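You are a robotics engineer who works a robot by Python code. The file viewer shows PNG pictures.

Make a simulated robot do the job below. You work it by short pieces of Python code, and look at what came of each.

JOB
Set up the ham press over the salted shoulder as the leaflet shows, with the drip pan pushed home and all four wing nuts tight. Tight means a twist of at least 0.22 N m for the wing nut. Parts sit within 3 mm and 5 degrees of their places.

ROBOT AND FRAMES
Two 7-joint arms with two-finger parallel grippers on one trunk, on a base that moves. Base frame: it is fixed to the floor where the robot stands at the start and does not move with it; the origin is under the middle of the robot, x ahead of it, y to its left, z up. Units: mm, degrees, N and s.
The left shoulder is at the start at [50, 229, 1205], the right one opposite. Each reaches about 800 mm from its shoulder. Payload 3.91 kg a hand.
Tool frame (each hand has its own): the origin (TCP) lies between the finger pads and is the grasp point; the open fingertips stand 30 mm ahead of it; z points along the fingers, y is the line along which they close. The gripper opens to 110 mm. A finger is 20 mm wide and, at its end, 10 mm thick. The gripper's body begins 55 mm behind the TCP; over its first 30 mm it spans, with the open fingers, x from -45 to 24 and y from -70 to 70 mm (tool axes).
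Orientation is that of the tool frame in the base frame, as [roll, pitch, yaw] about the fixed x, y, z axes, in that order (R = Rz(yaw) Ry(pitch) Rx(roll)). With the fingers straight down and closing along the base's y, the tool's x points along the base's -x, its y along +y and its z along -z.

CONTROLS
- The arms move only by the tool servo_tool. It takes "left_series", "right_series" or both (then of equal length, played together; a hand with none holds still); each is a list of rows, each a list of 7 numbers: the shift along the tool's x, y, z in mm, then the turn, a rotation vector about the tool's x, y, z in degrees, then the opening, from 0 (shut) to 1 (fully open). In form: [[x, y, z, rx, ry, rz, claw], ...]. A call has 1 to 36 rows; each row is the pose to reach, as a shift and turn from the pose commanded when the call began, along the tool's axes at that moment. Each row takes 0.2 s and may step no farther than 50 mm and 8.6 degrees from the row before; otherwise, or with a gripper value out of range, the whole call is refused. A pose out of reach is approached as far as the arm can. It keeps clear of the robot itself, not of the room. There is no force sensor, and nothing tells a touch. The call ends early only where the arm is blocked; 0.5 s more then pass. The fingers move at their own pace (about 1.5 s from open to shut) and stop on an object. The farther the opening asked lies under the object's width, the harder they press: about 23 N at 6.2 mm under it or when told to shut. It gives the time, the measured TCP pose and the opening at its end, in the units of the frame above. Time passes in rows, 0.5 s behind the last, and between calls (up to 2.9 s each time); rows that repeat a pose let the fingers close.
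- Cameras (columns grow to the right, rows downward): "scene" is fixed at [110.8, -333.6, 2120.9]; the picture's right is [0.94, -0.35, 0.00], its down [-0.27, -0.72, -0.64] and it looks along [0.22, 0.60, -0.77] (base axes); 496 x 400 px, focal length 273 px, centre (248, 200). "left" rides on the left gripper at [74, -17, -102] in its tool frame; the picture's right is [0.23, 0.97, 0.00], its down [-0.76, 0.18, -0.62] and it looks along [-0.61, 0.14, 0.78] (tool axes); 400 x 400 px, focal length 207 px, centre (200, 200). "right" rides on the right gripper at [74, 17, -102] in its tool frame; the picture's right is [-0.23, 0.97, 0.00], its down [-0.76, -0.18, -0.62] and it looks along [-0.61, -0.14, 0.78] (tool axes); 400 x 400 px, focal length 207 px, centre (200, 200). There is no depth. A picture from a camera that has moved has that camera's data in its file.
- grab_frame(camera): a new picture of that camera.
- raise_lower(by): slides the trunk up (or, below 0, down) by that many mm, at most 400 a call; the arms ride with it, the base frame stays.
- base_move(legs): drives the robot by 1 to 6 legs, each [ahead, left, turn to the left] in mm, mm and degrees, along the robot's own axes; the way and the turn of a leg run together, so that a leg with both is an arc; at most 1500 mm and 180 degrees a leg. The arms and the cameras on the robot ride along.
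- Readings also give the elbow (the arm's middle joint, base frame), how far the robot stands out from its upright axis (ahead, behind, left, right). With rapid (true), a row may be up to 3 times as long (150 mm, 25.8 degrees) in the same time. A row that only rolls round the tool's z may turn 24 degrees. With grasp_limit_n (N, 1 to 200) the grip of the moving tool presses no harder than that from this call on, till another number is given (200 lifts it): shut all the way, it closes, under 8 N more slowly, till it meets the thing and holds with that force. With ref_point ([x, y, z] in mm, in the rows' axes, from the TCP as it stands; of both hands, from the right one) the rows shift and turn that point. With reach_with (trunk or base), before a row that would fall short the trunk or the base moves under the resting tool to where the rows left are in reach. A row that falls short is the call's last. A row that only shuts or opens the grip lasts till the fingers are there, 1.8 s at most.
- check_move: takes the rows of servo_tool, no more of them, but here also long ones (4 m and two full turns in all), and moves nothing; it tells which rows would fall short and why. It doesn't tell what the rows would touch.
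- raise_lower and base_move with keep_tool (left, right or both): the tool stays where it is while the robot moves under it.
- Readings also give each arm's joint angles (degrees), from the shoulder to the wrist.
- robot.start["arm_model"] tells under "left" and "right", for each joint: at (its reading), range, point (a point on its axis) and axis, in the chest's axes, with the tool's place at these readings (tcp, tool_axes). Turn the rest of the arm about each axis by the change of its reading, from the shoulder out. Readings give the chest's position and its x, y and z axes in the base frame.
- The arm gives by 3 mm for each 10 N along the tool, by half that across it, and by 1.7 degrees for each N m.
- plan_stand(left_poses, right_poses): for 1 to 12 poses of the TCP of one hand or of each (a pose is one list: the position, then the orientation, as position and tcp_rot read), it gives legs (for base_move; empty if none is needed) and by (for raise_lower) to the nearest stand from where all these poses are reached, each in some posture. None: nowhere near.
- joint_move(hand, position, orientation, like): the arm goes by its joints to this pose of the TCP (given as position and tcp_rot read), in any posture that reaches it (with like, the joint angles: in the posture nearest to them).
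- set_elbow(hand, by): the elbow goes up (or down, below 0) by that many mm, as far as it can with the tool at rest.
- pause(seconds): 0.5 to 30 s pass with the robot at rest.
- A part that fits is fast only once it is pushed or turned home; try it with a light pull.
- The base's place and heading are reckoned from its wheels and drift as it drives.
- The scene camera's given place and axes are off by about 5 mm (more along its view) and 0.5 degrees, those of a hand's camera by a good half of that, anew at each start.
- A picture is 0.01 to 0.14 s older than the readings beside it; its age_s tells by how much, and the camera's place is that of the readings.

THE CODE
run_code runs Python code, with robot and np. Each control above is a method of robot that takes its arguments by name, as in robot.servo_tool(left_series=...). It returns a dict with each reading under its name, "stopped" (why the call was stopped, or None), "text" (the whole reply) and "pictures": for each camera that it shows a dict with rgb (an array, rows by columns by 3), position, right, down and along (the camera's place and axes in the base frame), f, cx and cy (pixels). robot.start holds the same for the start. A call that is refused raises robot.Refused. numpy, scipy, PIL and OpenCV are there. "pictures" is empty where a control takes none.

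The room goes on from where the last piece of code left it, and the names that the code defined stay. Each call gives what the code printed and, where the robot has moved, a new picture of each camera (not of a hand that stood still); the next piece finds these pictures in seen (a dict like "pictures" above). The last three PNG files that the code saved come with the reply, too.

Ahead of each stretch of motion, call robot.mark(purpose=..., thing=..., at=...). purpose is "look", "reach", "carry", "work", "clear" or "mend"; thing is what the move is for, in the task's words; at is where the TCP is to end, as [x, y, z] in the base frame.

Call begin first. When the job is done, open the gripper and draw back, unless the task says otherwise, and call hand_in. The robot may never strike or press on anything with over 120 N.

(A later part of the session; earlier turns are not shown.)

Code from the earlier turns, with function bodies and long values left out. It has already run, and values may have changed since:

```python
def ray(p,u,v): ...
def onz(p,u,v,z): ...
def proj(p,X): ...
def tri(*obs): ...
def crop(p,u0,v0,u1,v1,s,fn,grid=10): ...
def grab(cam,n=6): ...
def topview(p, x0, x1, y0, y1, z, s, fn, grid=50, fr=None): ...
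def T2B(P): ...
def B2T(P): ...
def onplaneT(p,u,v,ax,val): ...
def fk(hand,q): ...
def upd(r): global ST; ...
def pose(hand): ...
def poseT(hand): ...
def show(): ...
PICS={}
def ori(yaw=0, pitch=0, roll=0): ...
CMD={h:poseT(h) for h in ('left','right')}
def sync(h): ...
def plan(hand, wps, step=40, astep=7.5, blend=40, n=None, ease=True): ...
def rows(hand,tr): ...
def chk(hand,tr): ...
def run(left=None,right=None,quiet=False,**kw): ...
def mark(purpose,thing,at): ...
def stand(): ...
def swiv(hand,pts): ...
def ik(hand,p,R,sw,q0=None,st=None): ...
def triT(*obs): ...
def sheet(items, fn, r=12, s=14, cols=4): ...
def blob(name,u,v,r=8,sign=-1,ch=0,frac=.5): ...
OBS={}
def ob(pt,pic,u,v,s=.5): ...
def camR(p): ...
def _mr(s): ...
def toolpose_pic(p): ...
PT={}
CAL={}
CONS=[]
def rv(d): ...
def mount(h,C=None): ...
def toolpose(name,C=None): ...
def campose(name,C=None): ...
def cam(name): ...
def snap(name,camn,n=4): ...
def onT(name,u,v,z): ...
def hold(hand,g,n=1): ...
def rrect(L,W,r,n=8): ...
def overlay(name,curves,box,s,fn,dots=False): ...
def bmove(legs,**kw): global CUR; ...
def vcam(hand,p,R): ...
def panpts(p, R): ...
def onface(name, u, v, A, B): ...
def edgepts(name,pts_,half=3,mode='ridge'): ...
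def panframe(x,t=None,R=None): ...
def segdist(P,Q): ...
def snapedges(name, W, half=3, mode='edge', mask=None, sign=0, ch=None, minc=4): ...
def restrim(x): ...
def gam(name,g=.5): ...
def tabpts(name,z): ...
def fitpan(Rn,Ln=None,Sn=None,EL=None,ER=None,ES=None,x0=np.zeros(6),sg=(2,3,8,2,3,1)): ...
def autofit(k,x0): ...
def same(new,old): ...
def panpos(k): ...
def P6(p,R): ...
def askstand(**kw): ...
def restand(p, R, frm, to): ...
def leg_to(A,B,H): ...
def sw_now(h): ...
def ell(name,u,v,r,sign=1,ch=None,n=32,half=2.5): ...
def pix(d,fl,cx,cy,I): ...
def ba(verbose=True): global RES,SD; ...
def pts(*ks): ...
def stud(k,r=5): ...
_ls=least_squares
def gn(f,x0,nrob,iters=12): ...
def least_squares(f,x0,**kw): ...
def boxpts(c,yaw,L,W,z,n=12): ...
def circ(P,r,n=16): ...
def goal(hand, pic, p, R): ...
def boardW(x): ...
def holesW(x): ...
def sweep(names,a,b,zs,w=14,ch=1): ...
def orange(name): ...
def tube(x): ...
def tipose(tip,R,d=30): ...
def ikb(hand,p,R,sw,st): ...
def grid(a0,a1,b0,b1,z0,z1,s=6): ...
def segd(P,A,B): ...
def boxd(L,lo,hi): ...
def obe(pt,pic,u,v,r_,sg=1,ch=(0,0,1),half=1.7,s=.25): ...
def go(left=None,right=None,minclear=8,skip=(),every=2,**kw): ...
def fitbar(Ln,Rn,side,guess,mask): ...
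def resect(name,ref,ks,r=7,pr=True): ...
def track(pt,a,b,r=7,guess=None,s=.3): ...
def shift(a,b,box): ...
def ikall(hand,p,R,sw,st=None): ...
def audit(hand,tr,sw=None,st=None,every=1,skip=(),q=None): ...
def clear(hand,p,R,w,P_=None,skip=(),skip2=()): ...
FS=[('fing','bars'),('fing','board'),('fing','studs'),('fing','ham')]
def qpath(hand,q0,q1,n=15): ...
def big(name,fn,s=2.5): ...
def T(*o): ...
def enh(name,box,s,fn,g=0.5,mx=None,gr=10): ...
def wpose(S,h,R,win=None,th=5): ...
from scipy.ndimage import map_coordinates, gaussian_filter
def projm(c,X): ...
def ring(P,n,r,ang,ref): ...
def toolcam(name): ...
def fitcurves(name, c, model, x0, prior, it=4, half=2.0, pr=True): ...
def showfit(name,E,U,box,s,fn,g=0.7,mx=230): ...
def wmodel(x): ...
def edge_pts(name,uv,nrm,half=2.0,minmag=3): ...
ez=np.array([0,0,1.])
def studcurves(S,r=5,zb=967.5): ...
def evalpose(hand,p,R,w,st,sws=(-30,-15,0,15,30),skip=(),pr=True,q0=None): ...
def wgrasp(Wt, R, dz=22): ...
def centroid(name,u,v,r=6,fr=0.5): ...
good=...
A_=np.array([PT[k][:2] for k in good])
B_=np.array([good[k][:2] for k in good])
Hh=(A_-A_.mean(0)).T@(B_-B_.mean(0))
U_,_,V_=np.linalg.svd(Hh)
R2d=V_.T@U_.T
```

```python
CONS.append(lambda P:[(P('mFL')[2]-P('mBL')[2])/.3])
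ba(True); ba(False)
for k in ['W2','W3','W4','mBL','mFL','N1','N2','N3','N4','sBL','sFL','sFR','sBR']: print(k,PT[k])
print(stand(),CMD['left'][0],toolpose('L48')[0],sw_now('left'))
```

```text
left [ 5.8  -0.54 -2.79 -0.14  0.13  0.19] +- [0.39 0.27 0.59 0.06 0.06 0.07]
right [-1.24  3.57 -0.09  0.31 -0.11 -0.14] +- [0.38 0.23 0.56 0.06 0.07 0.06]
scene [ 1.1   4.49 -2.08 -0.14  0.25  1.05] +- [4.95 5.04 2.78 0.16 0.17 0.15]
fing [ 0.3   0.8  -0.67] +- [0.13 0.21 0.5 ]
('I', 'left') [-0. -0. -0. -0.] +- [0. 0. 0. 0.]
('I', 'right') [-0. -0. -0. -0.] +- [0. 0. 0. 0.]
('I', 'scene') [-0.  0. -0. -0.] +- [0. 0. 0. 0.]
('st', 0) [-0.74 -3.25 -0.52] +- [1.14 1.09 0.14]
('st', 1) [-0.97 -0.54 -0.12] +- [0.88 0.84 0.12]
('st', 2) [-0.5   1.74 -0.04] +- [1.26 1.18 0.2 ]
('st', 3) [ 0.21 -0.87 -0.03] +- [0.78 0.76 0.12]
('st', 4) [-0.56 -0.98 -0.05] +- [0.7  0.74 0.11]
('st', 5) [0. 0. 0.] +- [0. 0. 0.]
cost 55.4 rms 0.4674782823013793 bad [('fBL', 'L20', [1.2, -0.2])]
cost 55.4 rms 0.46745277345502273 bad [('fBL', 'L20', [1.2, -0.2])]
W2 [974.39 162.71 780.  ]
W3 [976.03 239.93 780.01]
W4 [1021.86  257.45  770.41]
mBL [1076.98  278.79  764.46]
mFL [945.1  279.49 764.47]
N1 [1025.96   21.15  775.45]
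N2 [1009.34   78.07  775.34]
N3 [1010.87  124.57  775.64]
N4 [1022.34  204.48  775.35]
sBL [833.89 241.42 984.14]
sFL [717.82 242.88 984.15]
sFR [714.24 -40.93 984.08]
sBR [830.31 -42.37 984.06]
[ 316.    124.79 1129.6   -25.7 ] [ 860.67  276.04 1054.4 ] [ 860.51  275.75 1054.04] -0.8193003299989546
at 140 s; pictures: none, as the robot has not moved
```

```python
st=stand()
for nm,k,R_ in [('BL','sBL',ori(235,8)),('FR','sFR',ori(200,0)),('FL','sFL',ori(200,25)),('FL','sFL',ori(180,25)),('FL','sFL',ori(230,25))]:
    print(nm); evalpose('left',wgrasp(PT[k]+[0,0,36],R_,21),R_,32,st,sws=(-20,-10,0,10))
Rg=ori(270,8); pg=wgrasp(PT['W3'],Rg,20.5)
pl,Rl=CMD['left']
tr=plan('left',[(np.array([962,285,1010.]),ori(235,0),0.43),(pg+[0,14,90],Rg,0.43),(pg,Rg,0.43)],step=35,astep=8.3,blend=50)
print(len(tr)); audit('left',tr); audit('left',tr,sw=-15); print(chk('left',tr))
```

```text
BL
  sw -20 err 0.0 marg 4 q [75, 66, -53, 104, -82, 111, 120] elb [706, 498, 1105] [(28, 'fing', 'studs'), (42, 'fing', 'bars'), (68, 'fing', 'board')]
  sw -10 err 0.0 marg 12 q [94, 69, -76, 104, -77, 103, 119] elb [698, 509, 1143] [(28, 'fing', 'studs'), (42, 'fing', 'bars'), (68, 'fing', 'board')]
  sw 0 err 0.0 marg 20 q [116, 69, -103, 104, -71, 95, 116] elb [688, 514, 1181] [(28, 'fing', 'studs'), (42, 'fing', 'bars'), (68, 'fing', 'board')]
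  sw 10 err 0.0 marg 20 q [134, 66, -127, 104, -65, 87, 114] elb [678, 512, 1220] [(28, 'fing', 'studs'), (42, 'fing', 'bars'), (68, 'fing', 'board')]
FR
  sw -20 err 0.0 marg 1 q [85, 14, -65, 94, -93, 114, 124] elb [761, 231, 1112] [(29, 'fing', 'studs'), (43, 'fing', 'bars'), (62, 'elbow', 'studs')]
  sw -10 err 0.0 marg 9 q [92, 17, -74, 94, -87, 106, 124] elb [763, 243, 1146] [(29, 'fing', 'studs'), (43, 'fing', 'bars'), (69, 'fing', 'board')]
  sw 0 err 0.0 marg 16 q [100, 18, -83, 94, -80, 99, 123] elb [761, 252, 1182] [(29, 'fing', 'studs'), (43, 'fing', 'bars'), (69, 'fing', 'board')]
  sw 10 err 0.0 marg 23 q [107, 19, -93, 94, -74, 92, 121] elb [754, 257, 1217] [(29, 'fing', 'studs'), (43, 'fing', 'bars'), (69, 'fing', 'board')]
FL
  sw -20 err 0.0 marg 3 q [62, 71, -41, 117, -61, 112, 99] elb [684, 522, 1089] [(27, 'fing', 'studs'), (40, 'fing', 'bars'), (66, 'fing', 'board')]
  sw -10 err 0.0 marg 10 q [86, 75, -70, 117, -57, 105, 95] elb [675, 534, 1130] [(27, 'fing', 'studs'), (40, 'fing', 'bars'), (66, 'fing', 'board')]
  sw 0 err 0.0 marg 18 q [120, 76, -108, 117, -53, 97, 90] elb [666, 539, 1172] [(27, 'fing', 'studs'), (40, 'fing', 'bars'), (66, 'elbow', 'wall')]
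  sw 10 err 0.0 marg 10 q [145, 71, -137, 117, -49, 91, 84] elb [655, 536, 1215] [(27, 'fing', 'studs'), (40, 'fing', 'bars'), (66, 'fing', 'board')]
FL
  sw -20 err 0.0 marg -4 q [69, 65, -48, 115, -61, 119, 85] elb [704, 498, 1090] [(26, 'fing', 'studs'), (40, 'fing', 'bars'), (66, 'fing', 'board')]
  sw -10 err 0.0 marg 4 q [88, 70, -71, 115, -58, 111, 80] elb [697, 511, 1131] [(26, 'fing', 'studs'), (40, 'fing', 'bars'), (66, 'fing', 'board')]
  sw 0 err 0.0 marg 11 q [112, 70, -100, 115, -55, 104, 75] elb [688, 516, 1172] [(26, 'fing', 'studs'), (40, 'fing', 'bars'), (66, 'fing', 'board')]
  sw 10 err 0.0 marg 17 q [133, 67, -125, 115, -50, 98, 69] elb [678, 514, 1214] [(26, 'fing', 'studs'), (40, 'fing', 'bars'), (66, 'fing', 'board')]
FL
  sw -20 err 0.0 marg 14 q [42, 78, -20, 123, -63, 101, 124] elb [648, 554, 1087] [(26, 'fing', 'studs'), (40, 'fing', 'bars'), (51, 'elbow', 'wall')]
  sw -10 err 0.0 marg 21 q [78, 84, -60, 123, -59, 94, 119] elb [637, 565, 1129] [(26, 'fing', 'studs'), (39, 'elbow', 'wall'), (40, 'fing', 'bars')]
  sw 0 err 0.0 marg 21 q [-23, 98, 36, 123, -54, 86, 114] elb [625, 569, 1173] [(26, 'fing', 'studs'), (35, 'elbow', 'wall'), (40, 'fing', 'bars')]
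  sw 10 err 0.0 marg 21 q [-5, 106, 14, 123, -49, 79, 109] elb [614, 565, 1216] [(26, 'fing', 'studs'), (39, 'elbow', 'wall'), (40, 'fing', 'bars')]
16
left joint margin 19 end q [ 68.  52. -80.  65. -93.  73. 127.] elbow [ 735.  435. 1056.] [(28, ('fing', 'deck'), [976.0, 245.0, 812.0]), (34, ('body', 'deck'), [976.0, 243.0, 800.0]), (34, ('body', 'shank'), [972.0, 265.0, 926.0]), (36, ('body', 'board'), [974.0, 259.0, 896.0])]
left joint margin 9 end q [  57.   49.  -59.   65. -104.   80.  126.] elbow [ 725.  431. 1021.] [(28, ('fing', 'deck'), [976.0, 245.0, 812.0]), (31, ('fore', 'bars'), [976.0, 243.0, 800.0]), (34, ('body', 'deck'), [976.0, 243.0, 800.0]), (34, ('body', 'shank'), [972.0, 265.0, 926.0])]
every row is in reach
at 140 s; pictures: scene
```

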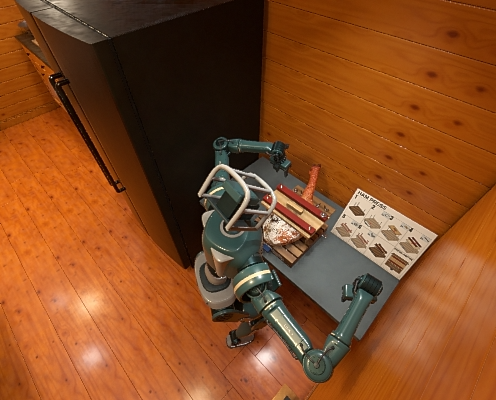

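```python
pg=wgrasp(PT['W3'],Rg,21.5); ph=pg+np.array([0,4,32])
tr=plan('left',[(np.array([962,285,1010.]),ori(235,0),0.40),(pg+[0,14,95],Rg,0.40),(ph,Rg,0.40)],step=38,astep=8.3,blend=50)
mark('reach','washer',pg)
r=go(left=tr)
snap('L49','left',n=6)
def wfitw(name,P,box=None,fn='a.png',full=False,g=0.7,mx=230):
    c=cam(name); ref=np.array(c['position'])-P; ref[2]=0; ref/=np.linalg.norm(ref)
    def m(x):
        return [ring(x[:3],ez,16,np.arange(100,261,6.),ref),ring(x[:3]-[0,0,6],ez,16,np.arange(-70,71,6.),ref),ring(x[:3],ez,5.55,np.arange(0,360,15.),ref)]
    x,E,U=fitcurves(name,c,m,P,[(2,P[2],0.7)],half=2.5)
    u,v=projm(c,x)[0].astype(int)
    showfit(name,E,U,(u-40,v-35,u+40,v+35),11,fn,g,mx)
    return x
W=wfitw('L49',PT['W3']); print(W-PT['W3'])
```

```text
left joint margin 19 end q [ 72.  54. -81.  68. -91.  76. 128.] elbow [ 734.  445. 1072.] [(30, ('fing', 'deck'), [976.0, 247.0, 833.0]), (34, ('body', 'shank'), [972.0, 264.0, 926.0]), (37, ('body', 'board'), [976.0, 253.0, 870.0]), (44, ('body', 'bars'), [972.0, 264.0, 926.0])]
t 143.4 stopped None base [317.47 127.53] -25.7 chest z 1127.9 out [600.0, 295.0, 531.0, 590.0]
left [975.67 246.27 831.5 ] [-179.7    8.    89.9] w 44.7 elb [ 745.28  437.86 1122.6 ] q [90.4, 52.8, -112.4, 68.1, -74.1, 65.0, 126.5]
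right [ 504.17 -375.27 1054.9 ] [ 179.7    6.3 -144.4] w 48.8 elb [ 202.57 -402.88 1157.4 ] q [113.6, 78.6, -94.6, 109.9, -75.8, 100.3, 152.2]
left err [-0.35 -0.65 -1.8 ] [0.0, 0.3, -0.14]
fit [975.91 239.54 780.92] sd [0.11 0.31 0.49] rms 0.44 n 70 / 75
[-0.11 -0.39  0.9 ]
at 143 s; pictures: scene, left, a.png
```

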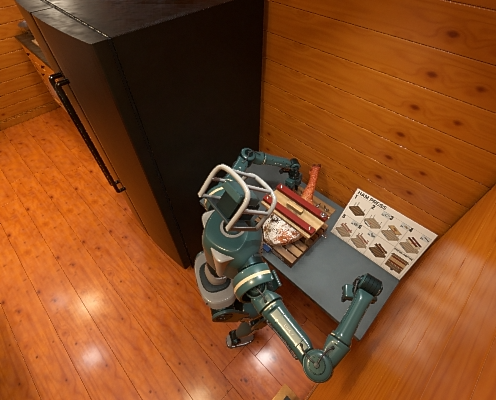

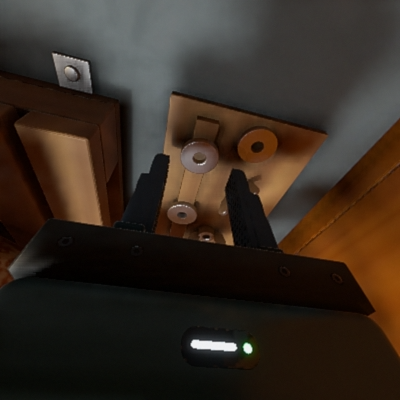

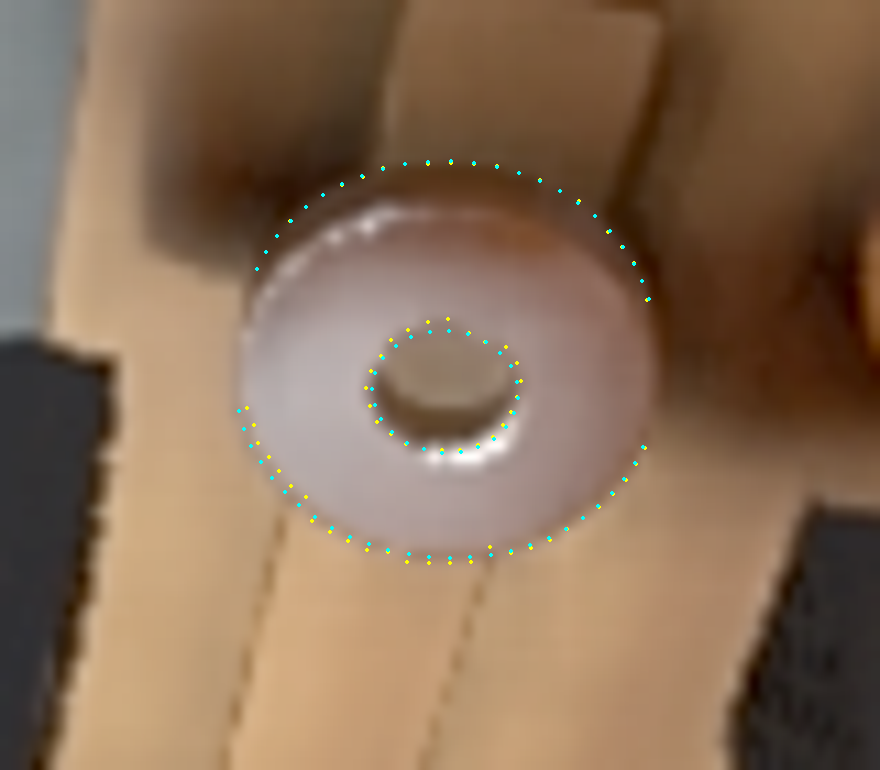

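```python
pg=wgrasp(W,Rg,21.5)
pc,Rc=goal('left','L49',pg,Rg)
tr=plan('left',[(pc,Rc,0.40)],step=16)+[(pc,Rc,0.40),(pc,Rc,0.)]
mark('reach','washer',pc)
r=run(left=tr)
snap('L50','left',n=6)
print(toolpose('L50')[0],pg)
tp,tR=toolpose('L50')
x0=list(tR.T@(W-tp))+[-0.14,0,16,5.55,6]
x,E,U=fitcurves('L50',toolcam('L50'),wmodel,x0,[(5,16,.05),(4,0,.02),(6,5.55,.1),(7,6,.2)])
print(np.round(x0,2)); showfit('L50',E,U,(160,135,240,210),11,'a.png')
```

```text
t 145.1 stopped None base [317.47 127.53] -25.7 chest z 1127.9 out [601.0, 295.0, 526.0, 590.0]
left [976.02 241.72 804.8 ] [179.6   8.2  89.8] w 31.1 elb [ 749.45  428.93 1106.2 ] q [86.8, 51.2, -112.3, 66.1, -74.3, 61.4, 125.9]
right [ 504.04 -375.32 1054.8 ] [ 179.7    6.3 -144.4] w 48.8 elb [ 202.57 -402.88 1157.4 ] q [113.6, 78.6, -94.6, 109.9, -75.8, 100.3, 152.2]
left err [-0.22 -1.66  1.48] [-0.18, -0.15, -0.23]
[976.41 242.72 804.67] [975.91 242.53 802.21]
fit [ 0.05 -0.   23.19 -0.14  0.01 16.01  5.48  5.98] sd [0.54 0.14 0.89 0.01 0.01 0.05 0.06 0.14] rms 0.21 n 92 / 97
[ 0.21 -0.67 23.96 -0.14  0.   16.    5.55  6.  ]
at 145 s; pictures: scene, left, a.png
```

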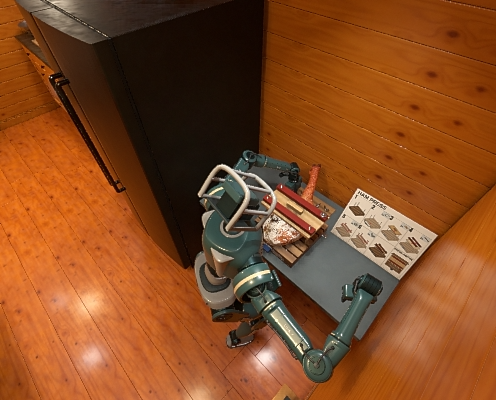

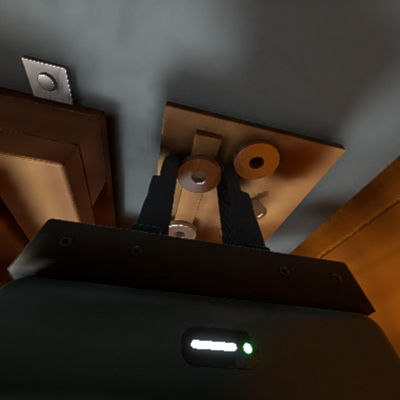

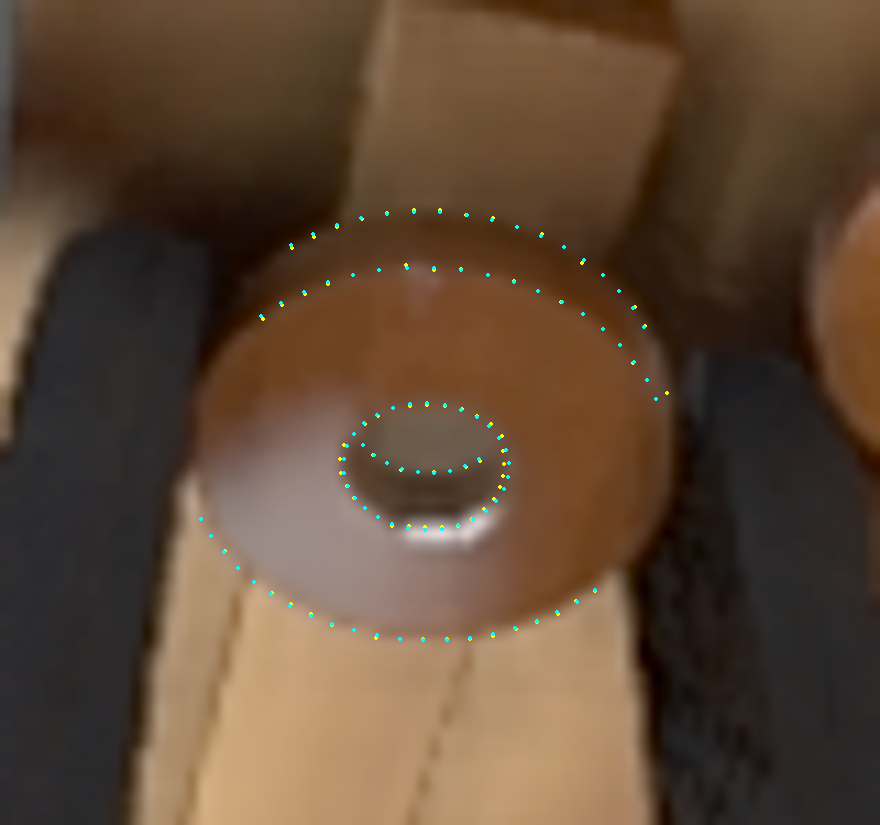

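```python
WIN=np.array([0.1,-0.1,23.4])
Rp=ori(235,8); S=PT['sBL'].copy()
pe=wpose(S,28,Rp,th=6)
p0,R0_=CMD['left']
tr=plan('left',[(p0+[0,12,80],R0_,0.),(np.array([950,275,1000.]),ori(255,8),0.),(pe+[35,6,18],Rp,0.),(pe,Rp,0.)],step=40,blend=60)
mark('carry','washer',pe)
r=go(left=tr)
snap('L51','left',n=6)
x,E,U=fitcurves('L51',toolcam('L51'),wmodel,list(WIN)+[-0.14,0,16,5.55,6],[(5,16,.05),(4,0,.02),(6,5.55,.1),(7,6,.2)])
U2=np.vstack([projm(cam('L51'),C) for C in studcurves(S,4.2)[:1]])
showfit('L51',E,np.vstack([U,U2]),(160,115,240,205),11,'a.png',0.8,240)
```

```text
left joint margin 3 end q [ 147.   60. -144.  104.  -59.   80.  110.] elbow [ 668.  502. 1257.] [(27, ('fing', 'studs'), [836.0, 244.0, 1041.0]), (35, ('body', 'board'), [974.0, 255.0, 877.0]), (42, ('body', 'shank'), [974.0, 255.0, 877.0]), (42, ('fing', 'bars'), [836.0, 244.0, 1041.0])]
t 147.8 stopped None base [317.47 127.53] -25.7 chest z 1131.4 out [477.0, 295.0, 577.0, 591.0]
left [ 836.29  244.73 1039.8 ] [179.7   8.   55.1] w 31.1 elb [ 689.99  515.48 1184.  ] q [117.0, 69.3, -104.9, 104.9, -71.1, 94.0, 116.6]
right [ 504.27 -375.31 1054.8 ] [ 179.7    6.3 -144.4] w 48.8 elb [ 199.48 -405.32 1160.7 ] q [113.2, 78.8, -94.9, 110.2, -76.1, 99.8, 152.1]
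left err [ 0.51  0.78 -1.52] [-0.17, -0.24, 0.14]
fit [-0.13  0.21 23.4  -0.15  0.01 16.01  5.48  5.99] sd [0.51 0.13 0.84 0.01 0.01 0.05 0.06 0.14] rms 0.21 n 92 / 97
at 148 s; pictures: scene, left, a.png
```

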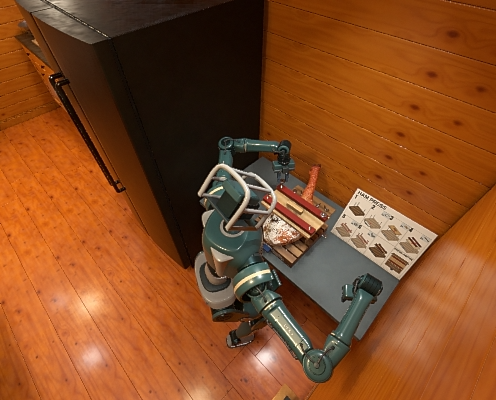

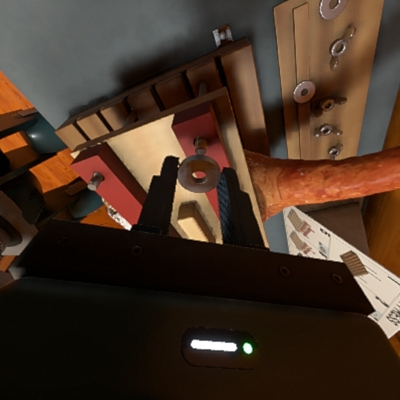

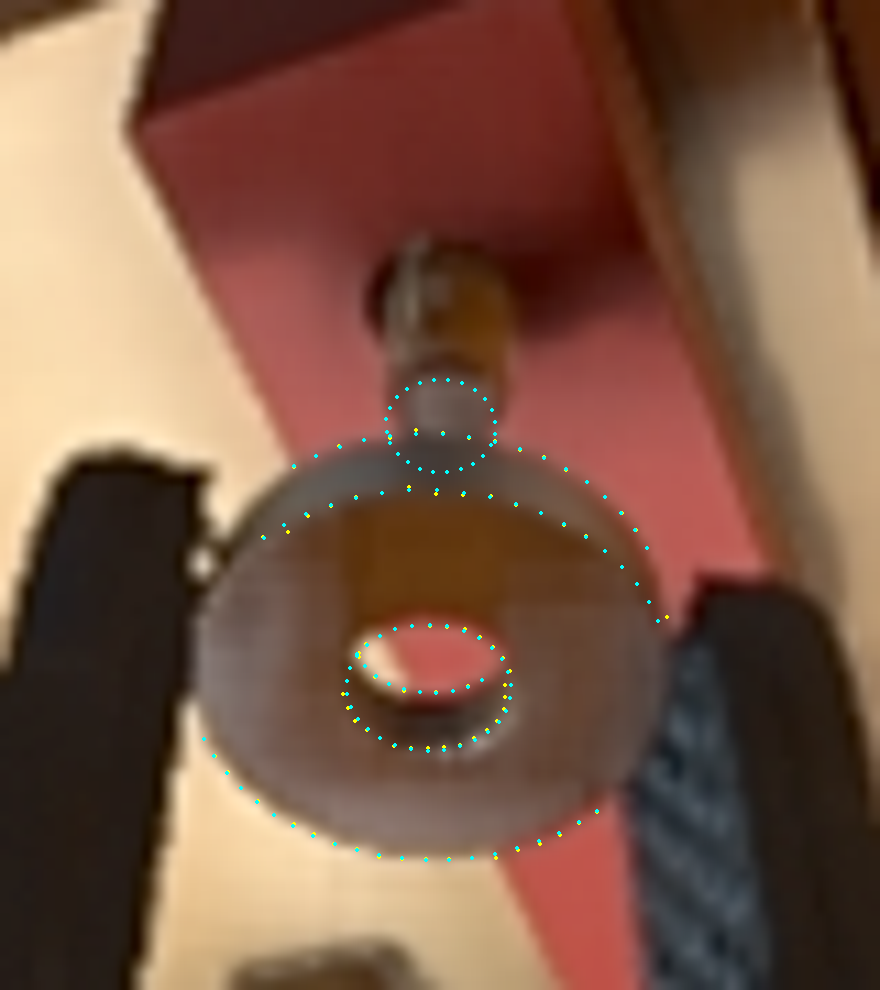

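```python
def studfit(name,S,fn='a.png',top=(-70,71),zr=(3,14),g=0.8,mx=240):
    c=cam(name); ref=np.array(c['position'])-S; ref[2]=0; ref/=np.linalg.norm(ref); side=np.cross(ez,ref)
    zs=np.arange(zr[0],zr[1]+.1,1.)
    def m(x):
        P=np.r_[x[:2],S[2]]
        return [P+side*5-np.outer(zs,ez),P-side*5-np.outer(zs,ez),ring(P,ez,x[2],np.arange(top[0],top[1],14.),ref)]
    x,E,U=fitcurves(name,c,m,[S[0],S[1],4.2],[(2,4.2,0.1),(0,S[0],2),(1,S[1],2)],half=1.8)
    u,v=projm(c,S)[0].astype(int)
    showfit(name,E,U,(u-20,v-24,u+20,v+12),22,fn,g,mx)
    return np.r_[x[:2],S[2]]
S1=studfit('L51',S); print(S1-S)
S2=studfit('L51',PT['sFL'],'b.png',top=(0,360)); print(S2-PT['sFL'])
```

```text
fit [834.22 241.41   4.26] sd [0.11 0.18 0.12] rms 0.41 n 29 / 35
[ 0.34 -0.01  0.  ]
fit [718.55 243.7    3.86] sd [0.11 0.08 0.08] rms 0.18 n 49 / 50
[0.73 0.82 0.  ]
at 148 s; pictures: a.png, b.png
```

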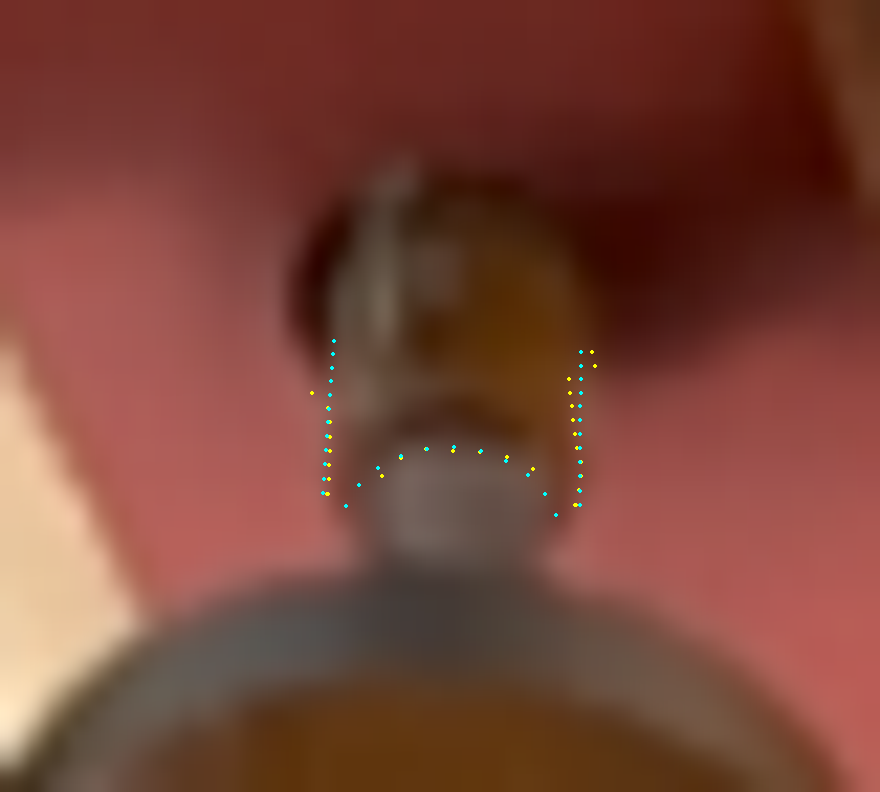

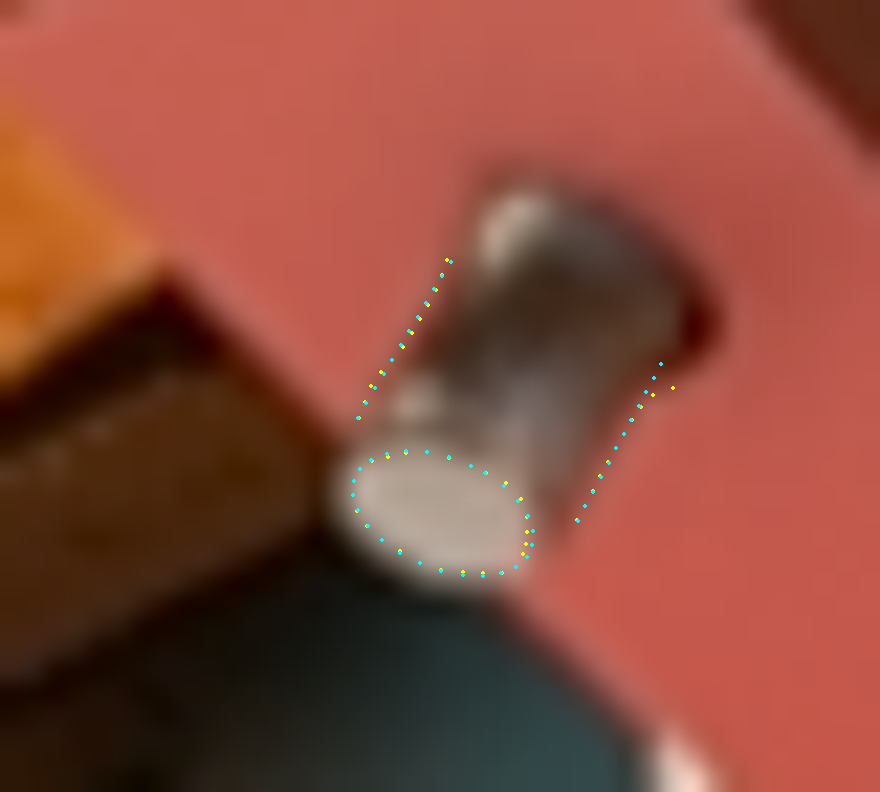

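```python
S=np.array([834.45,241.75,PT['sBL'][2]]); WIN=np.array([0.,0.1,23.4])
pe=wpose(S,4,Rp,th=6)
pc,Rc=goal('left','L51',pe,Rp)
tr=plan('left',[(pc,Rc,0.)],step=14)
mark('carry','washer',pc)
r=run(left=tr,quiet=True)
snap('L52','left',n=6)
tp,tR=toolpose('L52'); print(tp, tp+tR@WIN-[0,0,6]-S)
S2b=studfit('L52',S2,'b.png',top=(0,360)); print(S2b-S2)
U=np.vstack([projm(cam('L52'),C) for C in studcurves(S,3.9)[:1]])
showfit('L52',np.zeros((0,2)),U,(160,130,240,205),11,'a.png',0.7,220)
```

```text
[ 835.67  242.07 1019.88] [-0.5  -2.45  6.57]
fit [716.35 241.08   3.99] sd [0.11 0.07 0.07] rms 0.11 n 49 / 50
[-2.2  -2.62  0.  ]
at 149 s; pictures: scene, left, b.png, a.png
```

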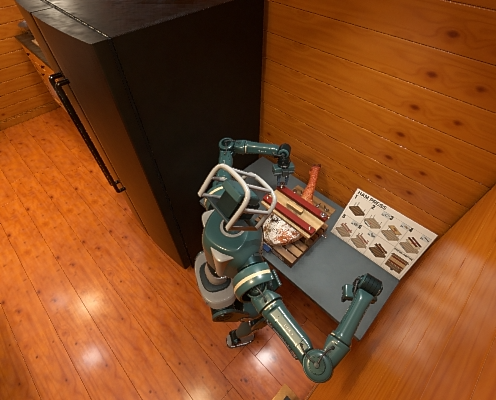

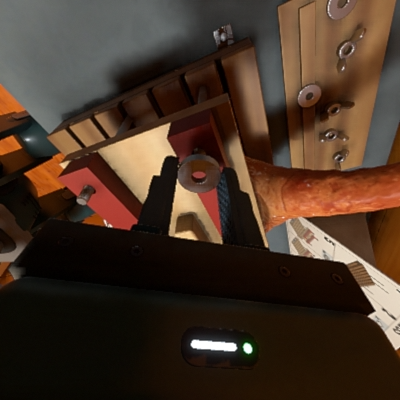

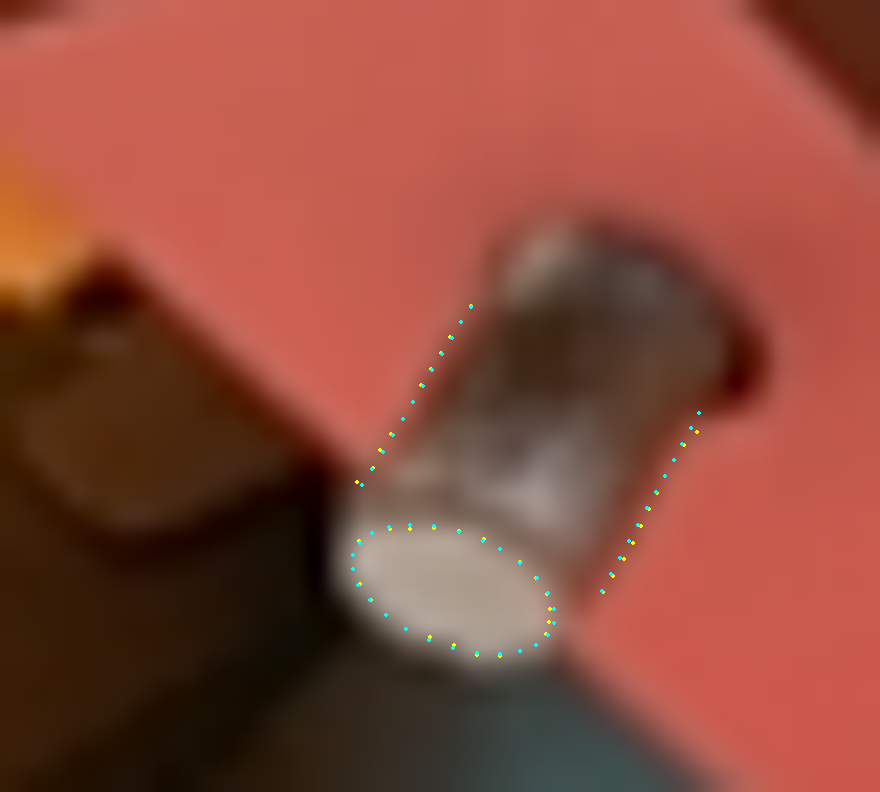

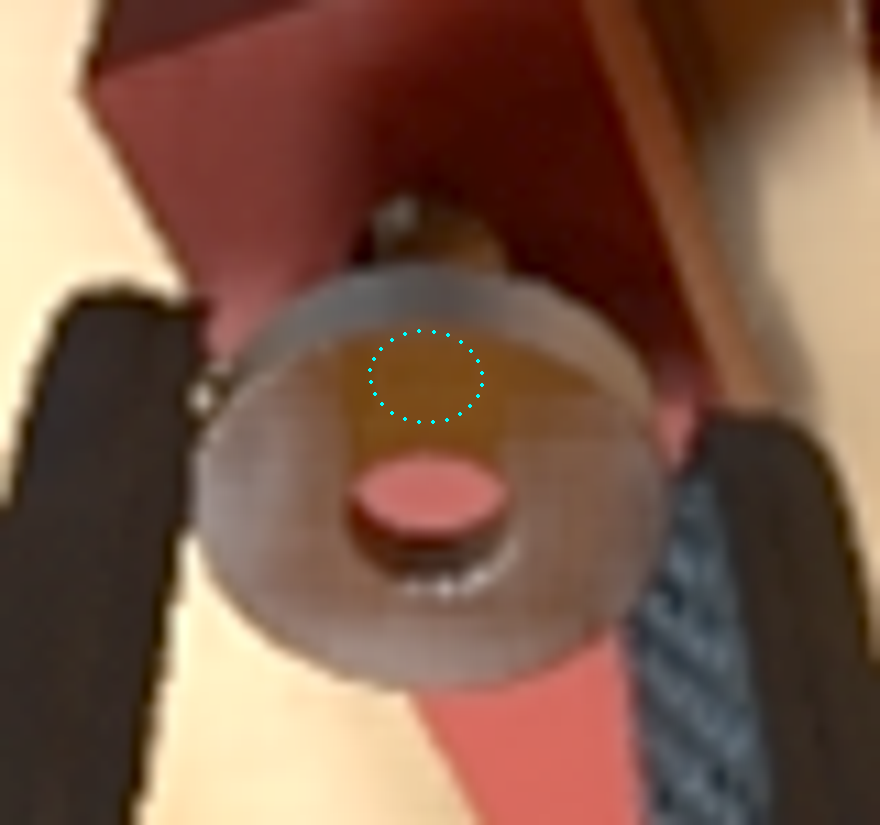

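```python
snap('L52b','left',n=6)
print(toolpose('L52')[0],toolpose('L52b')[0],CMD['left'][0],toolpose('L51')[0])
print(PICS['L52'].keys())
print(studfit('L52b',S2,'b.png',top=(0,360))-S2)
enh('L51',(150,80,290,170),7,'a.png',0.7,240)
enh('L52b',(150,80,290,170),7,'c.png',0.7,240)
```

```text
[ 835.67  242.07 1019.88] [ 835.67  242.07 1019.88] [ 835.9   242.78 1018.54] [ 836.11  245.64 1040.09]
dict_keys(['position', 'right', 'down', 'along', 'f', 'cx', 'cy', 'age_s', 'rgb', 'cam', 'st', 'tcp', 'R', 'w', 'base', 'tp'])
fit [716.35 241.08   4.  ] sd [0.11 0.07 0.07] rms 0.11 n 49 / 50
[-2.2  -2.63  0.  ]
at 149 s; pictures: b.png, a.png, c.png
```

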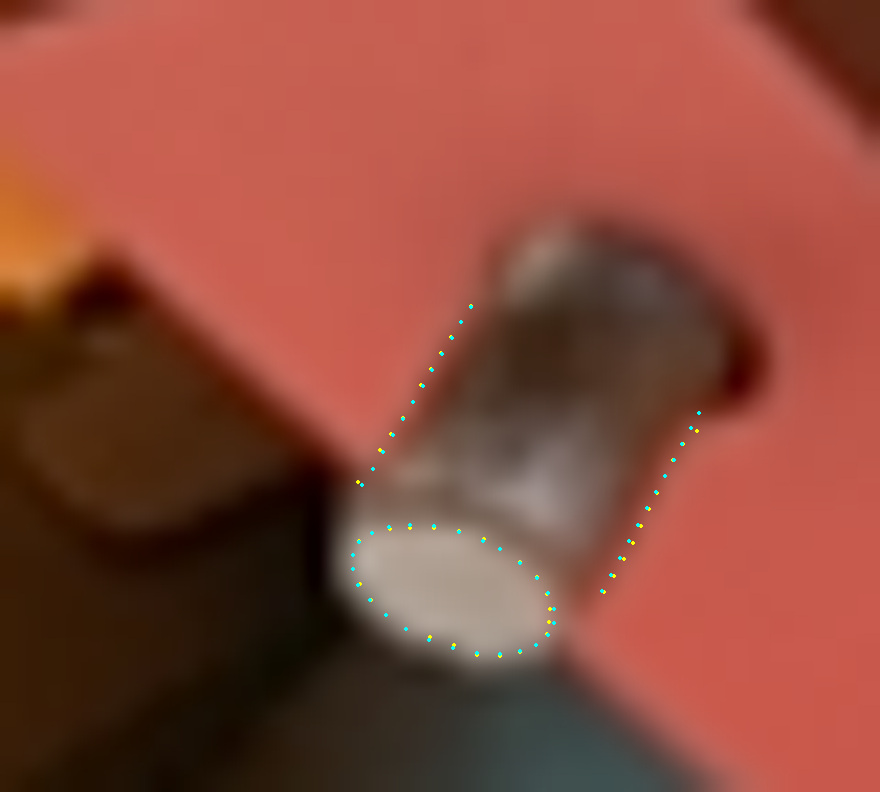

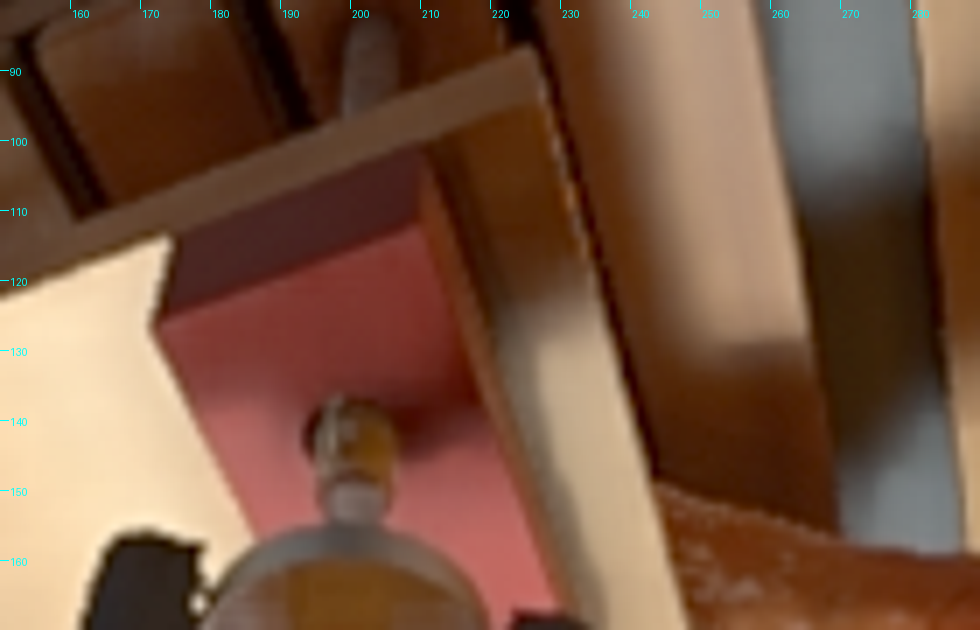

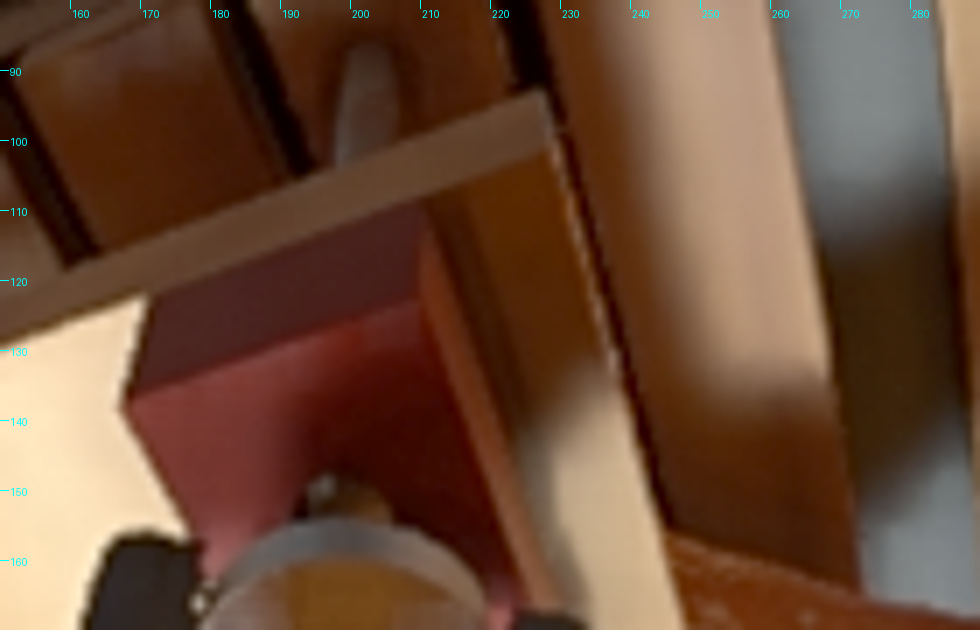

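```python
POSE={}
def camx(name,d=None):
    c=cam(name); d=POSE.get(name,np.zeros(6)) if d is None else d
    tp,tR=toolpose(name); Q=rv(d[3:])
    return dict(position=tp+d[:3]+Q@(np.array(c['position'])-tp),right=Q@np.array(c['right']),down=Q@np.array(c['down']),along=Q@np.array(c['along']),f=c['f'],cx=c['cx'],cy=c['cy'])
def toolx(name):
    d=POSE.get(name,np.zeros(6)); tp,tR=toolpose(name); return tp+d[:3],rv(d[3:])@tR
def backp(c,u,v,z):
    u=np.atleast_1d(u);v=np.atleast_1d(v)
    d=np.array(c['along'])+np.outer((u-c['cx'])/c['f'],c['right'])+np.outer((v-c['cy'])/c['f'],c['down'])
    t=(z-c['position'][2])/d[:,2]; return np.array(c['position'])+d*t[:,None]
def samp(name,uv):
    im=PICS[name].setdefault('lin',None)
    if im is None:
        im=PICS[name]['lin']=np.stack([gaussian_filter((PICS[name]['rgb'][...,k].astype(float)/255)**2.2,0.6) for k in range(3)],-1)**0.5
    return np.stack([map_coordinates(im[...,k],[uv[:,1]-.5,uv[:,0]-.5],order=1,mode='nearest') for k in range(3)],1)
def trackw(ref,name,X,r=5,sr=5):
    ca,cb=camx(ref),camx(name); u,v=projm(ca,X)[0]
    gy,gx=np.mgrid[-r:r+1,-r:r+1]; g=np.c_[gx.ravel()+u,gy.ravel()+v]; wt=np.exp(-(gx**2+gy**2).ravel()/(2*(0.6*r)**2))
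    A=samp(ref,g); gb=projm(cb,backp(ca,g[:,0],g[:,1],X[2]))
    def nz(A):
        A=A-(A*wt[:,None]).sum(0)/wt.sum(); A=A*np.sqrt(wt)[:,None]; return (A/np.linalg.norm(A)).ravel()
    An=nz(A); best=max(((An@nz(samp(name,gb+[dx,dy])),dx,dy) for dx in np.arange(-sr,sr+.1,1) for dy in np.arange(-sr,sr+.1,1)))
    s=_ls(lambda d:nz(samp(name,gb+d))-An,np.array(best[1:],float),diff_step=None,x_scale=1,jac='3-point')
    return projm(cb,X)[0]+s.x, 1-s.cost
def relpose(name,ref,Xs,r=5,sr=5,sp=1.5,sa=0.3,pr=True,minc=0.85):
    POSE.pop(name,None); ob_=[]
    for X in Xs:
        X=np.array(X,float); ub=projm(camx(name),X)[0]; ua=projm(camx(ref),X)[0]
        if min(ub.min(),ua.min())<r+2 or max(ub[0],ua[0])>398-r: continue
        uv,cc=trackw(ref,name,X,r,sr)
        if cc>minc: ob_.append((X,uv,cc))
    XX=np.array([o[0] for o in ob_]);UU=np.array([o[1] for o in ob_])
    f=lambda d:np.r_[((projm(camx(name,d),XX)-UU)/0.25).ravel(),d[:3]/sp,d[3:]/sa]
    s=_ls(f,np.zeros(6),loss='soft_l1'); POSE[name]=s.x
    if pr:
        print(name,'corr',s.x.round(2),'sd',np.sqrt(np.diag(np.linalg.inv(s.jac.T@s.jac))).round(2))
        print('   res',[(round(o[2],2),np.round(e,1).tolist()) for o,e in zip(ob_,(f(s.x)[:-6]*.25).reshape(-1,2))])
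    return s.x
c=camx('L51')
LM=[backp(c,171.3,126.7,967.5)[0],backp(c,210,112,967.5)[0],backp(c,174,113.3,942)[0],backp(c,225.7,86.3,930)[0],S2,PT['W2'],PT['N4'],PT['N3'],PT['N2'],PT['N1'],backp(c,222,36,763)[0],backp(c,71.5,166,967.5)[0]]
print(np.round(LM,1))
relpose('L52','L51',LM)
tp,tR=toolx('L52'); print(tp, tp+tR@WIN-[0,0,6]-S)
```

```text
[[ 816.7  265.1  967.5]
 [ 851.5  264.9  967.5]
 [ 816.3  265.6  942. ]
 [ 867.4  266.2  930. ]
 [ 718.6  243.7  984.1]
 [ 974.4  162.7  780. ]
 [1022.3  204.5  775.4]
 [1010.9  124.6  775.6]
 [1009.3   78.1  775.3]
 [1026.    21.2  775.5]
 [ 875.6  276.5  763. ]
 [ 702.8  264.5  967.5]]
L52 corr [ 0.37  1.75 -1.54 -0.03  0.1   0.12] sd [0.22 0.23 0.25 0.11 0.08 0.08]
   res [(np.float64(1.0), [-0.0, -0.2]), (np.float64(1.0), [0.2, 0.1]), (np.float64(0.98), [-0.0, 0.2]), (np.float64(0.96), [0.0, -0.1]), (np.float64(0.98), [0.2, 0.0]), (np.float64(0.97), [-0.3, 0.3]), (np.float64(0.93), [-0.1, -0.1]), (np.float64(0.92), [0.1, -0.3]), (np.float64(0.87), [0.4, -0.2]), (np.float64(0.96), [-0.4, 0.0])]
[ 836.04  243.82 1018.33] [-0.17 -0.72  5.03]
at 149 s; pictures: none, as the robot has not moved
```

```python
p,Rq=CMD['left']; d=np.array([0.05,0.45,0])
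tr=[(p+d+[0,0,-3],Rq,0.),(p+d+[0,0,-6.5],Rq,0.),(p+d+[0,0,-10],Rq,0.)]
mark('carry','washer',tr[-1][0])
r=run(left=tr,quiet=True)
snap('L53','left',n=6)
relpose('L53','L51',LM)
tp,tR=toolx('L53'); print(tp, tp+tR@WIN-[0,0,6]-S)
x,E,U=fitcurves('L53',toolcam('L53'),lambda x:wmodel(x)[:3],list(WIN)+[-0.14,0,16,5.55,6],[(5,16,.05),(4,0,.02),(6,5.55,.1),(7,6,.2)])
U=np.vstack([projm(camx('L53'),C) for C in studcurves(S,3.9)[:1]])
showfit('L53',np.zeros((0,2)),U,(160,130,240,205),11,'a.png',0.7,220)
```

```text
L53 corr [ 0.89  0.55 -0.28 -0.1  -0.29  0.09] sd [0.22 0.2  0.21 0.1  0.07 0.08]
   res [(np.float64(1.0), [0.1, -0.1]), (np.float64(1.0), [0.2, -0.0]), (np.float64(0.98), [-0.2, 0.2]), (np.float64(0.94), [0.0, -0.0]), (np.float64(0.99), [0.2, 0.0]), (np.float64(0.98), [-0.0, 0.1]), (np.float64(0.97), [-0.2, 0.2]), (np.float64(0.93), [-0.0, -0.2]), (np.float64(0.89), [0.4, -0.4]), (np.float64(0.97), [-0.2, 0.0])]
[ 836.43  243.84 1008.78] [ 0.15 -0.67 -4.52]
fit [ 0.46  0.16 22.41 -0.15  0.01 16.    5.55  5.88] sd [0.56 0.15 0.94 0.01 0.01 0.05 0.1  0.16] rms 0.22 n 56 / 57
at 150 s; pictures: scene, left, a.png
```

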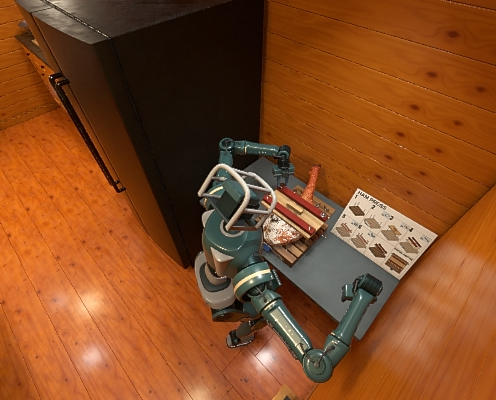

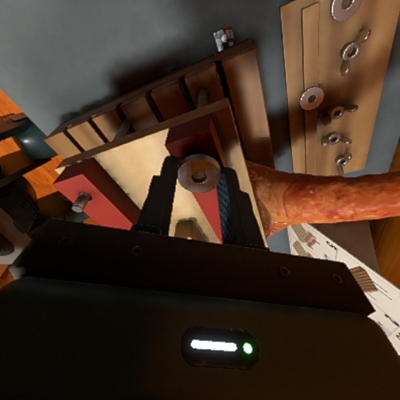

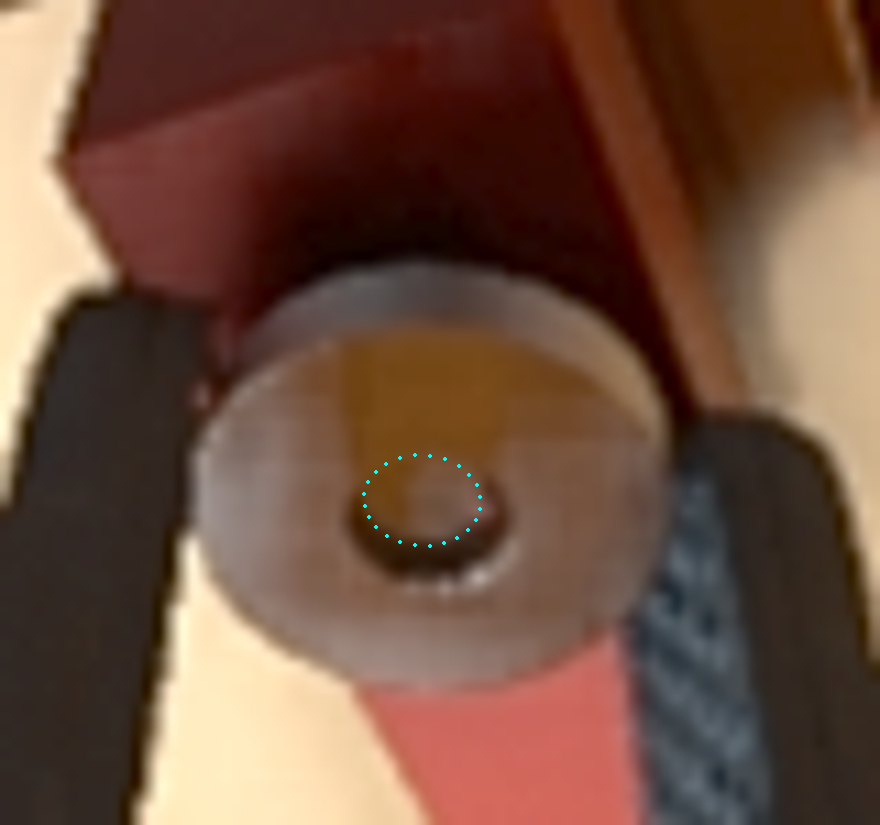

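```python
W4a=wfitw('L49',PT['W4'],fn='b.png'); W4b=wfitw('L50',PT['W4'],fn='b.png'); print(W4a,W4b)
p,Rq=CMD['left']; p1=p+[0,0.2,-7]
Rg=ori(268,3); pg=wgrasp(PT['W4'],Rg,25); ph=pg+[0,2,30]
mark('carry','washer',p1)
r=run(left=[(p+[0,0.1,-3.5],Rq,0.),(p1,Rq,0.),(p1,Rq,0.40)],quiet=True)
tr=plan('left',[(p1+[3,2,40],Rq,0.40),(np.array([965,280,1030.]),ori(255,3),0.40),(pg+[-5,14,110],Rg,0.40),(ph,Rg,0.40)],step=40,astep=8.3,blend=55)
mark('reach','washer',pg)
r=go(left=tr,skip=FS)
snap('L54','left',n=6)
W=wfitw('L54',PT['W4']); print(W-PT['W4'])
```

```text
fit [1021.43  256.68  772.51] sd [0.17 0.22 0.4 ] rms 0.11 n 66 / 75
fit [1019.67  255.72  770.55] sd [0.29 0.35 0.53] rms 0.56 n 30 / 75
[1021.43  256.68  772.51] [1019.67  255.72  770.55]
left joint margin 21 end q [ 77.  44. -88.  47. -89.  77. 116.] elbow [ 755.  394. 1077.] [(27, ('body', 'wall'), [1022.0, 261.0, 825.0]), (33, ('body', 'shank'), [1019.0, 267.0, 866.0]), (35, ('wrist', 'shank'), [1022.0, 261.0, 825.0]), (40, ('wrist', 'wall'), [1022.0, 261.0, 825.0])]
t 154.1 stopped None base [317.47 127.53] -25.7 chest z 1125.5 out [638.0, 295.0, 518.0, 590.0]
left [1022.2   261.55  826.9 ] [-179.9    3.    88. ] w 43.9 elb [ 763.22  384.63 1109.6 ] q [87.7, 43.2, -112.9, 47.7, -71.2, 69.9, 114.9]
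right [ 504.27 -375.31 1054.8 ] [ 179.7    6.3 -144.4] w 48.8 elb [ 202.1  -402.22 1154.7 ] q [113.8, 78.5, -94.5, 109.8, -75.6, 100.7, 152.2]
left err [0.3  0.79 1.53] [0.0, 0.1, -0.01]
fit [1021.1   255.31  769.52] sd [0.14 0.47 0.82] rms 0.58 n 43 / 75
[-0.75 -2.15 -0.89]
at 154 s; pictures: scene, left, b.png, a.png
```

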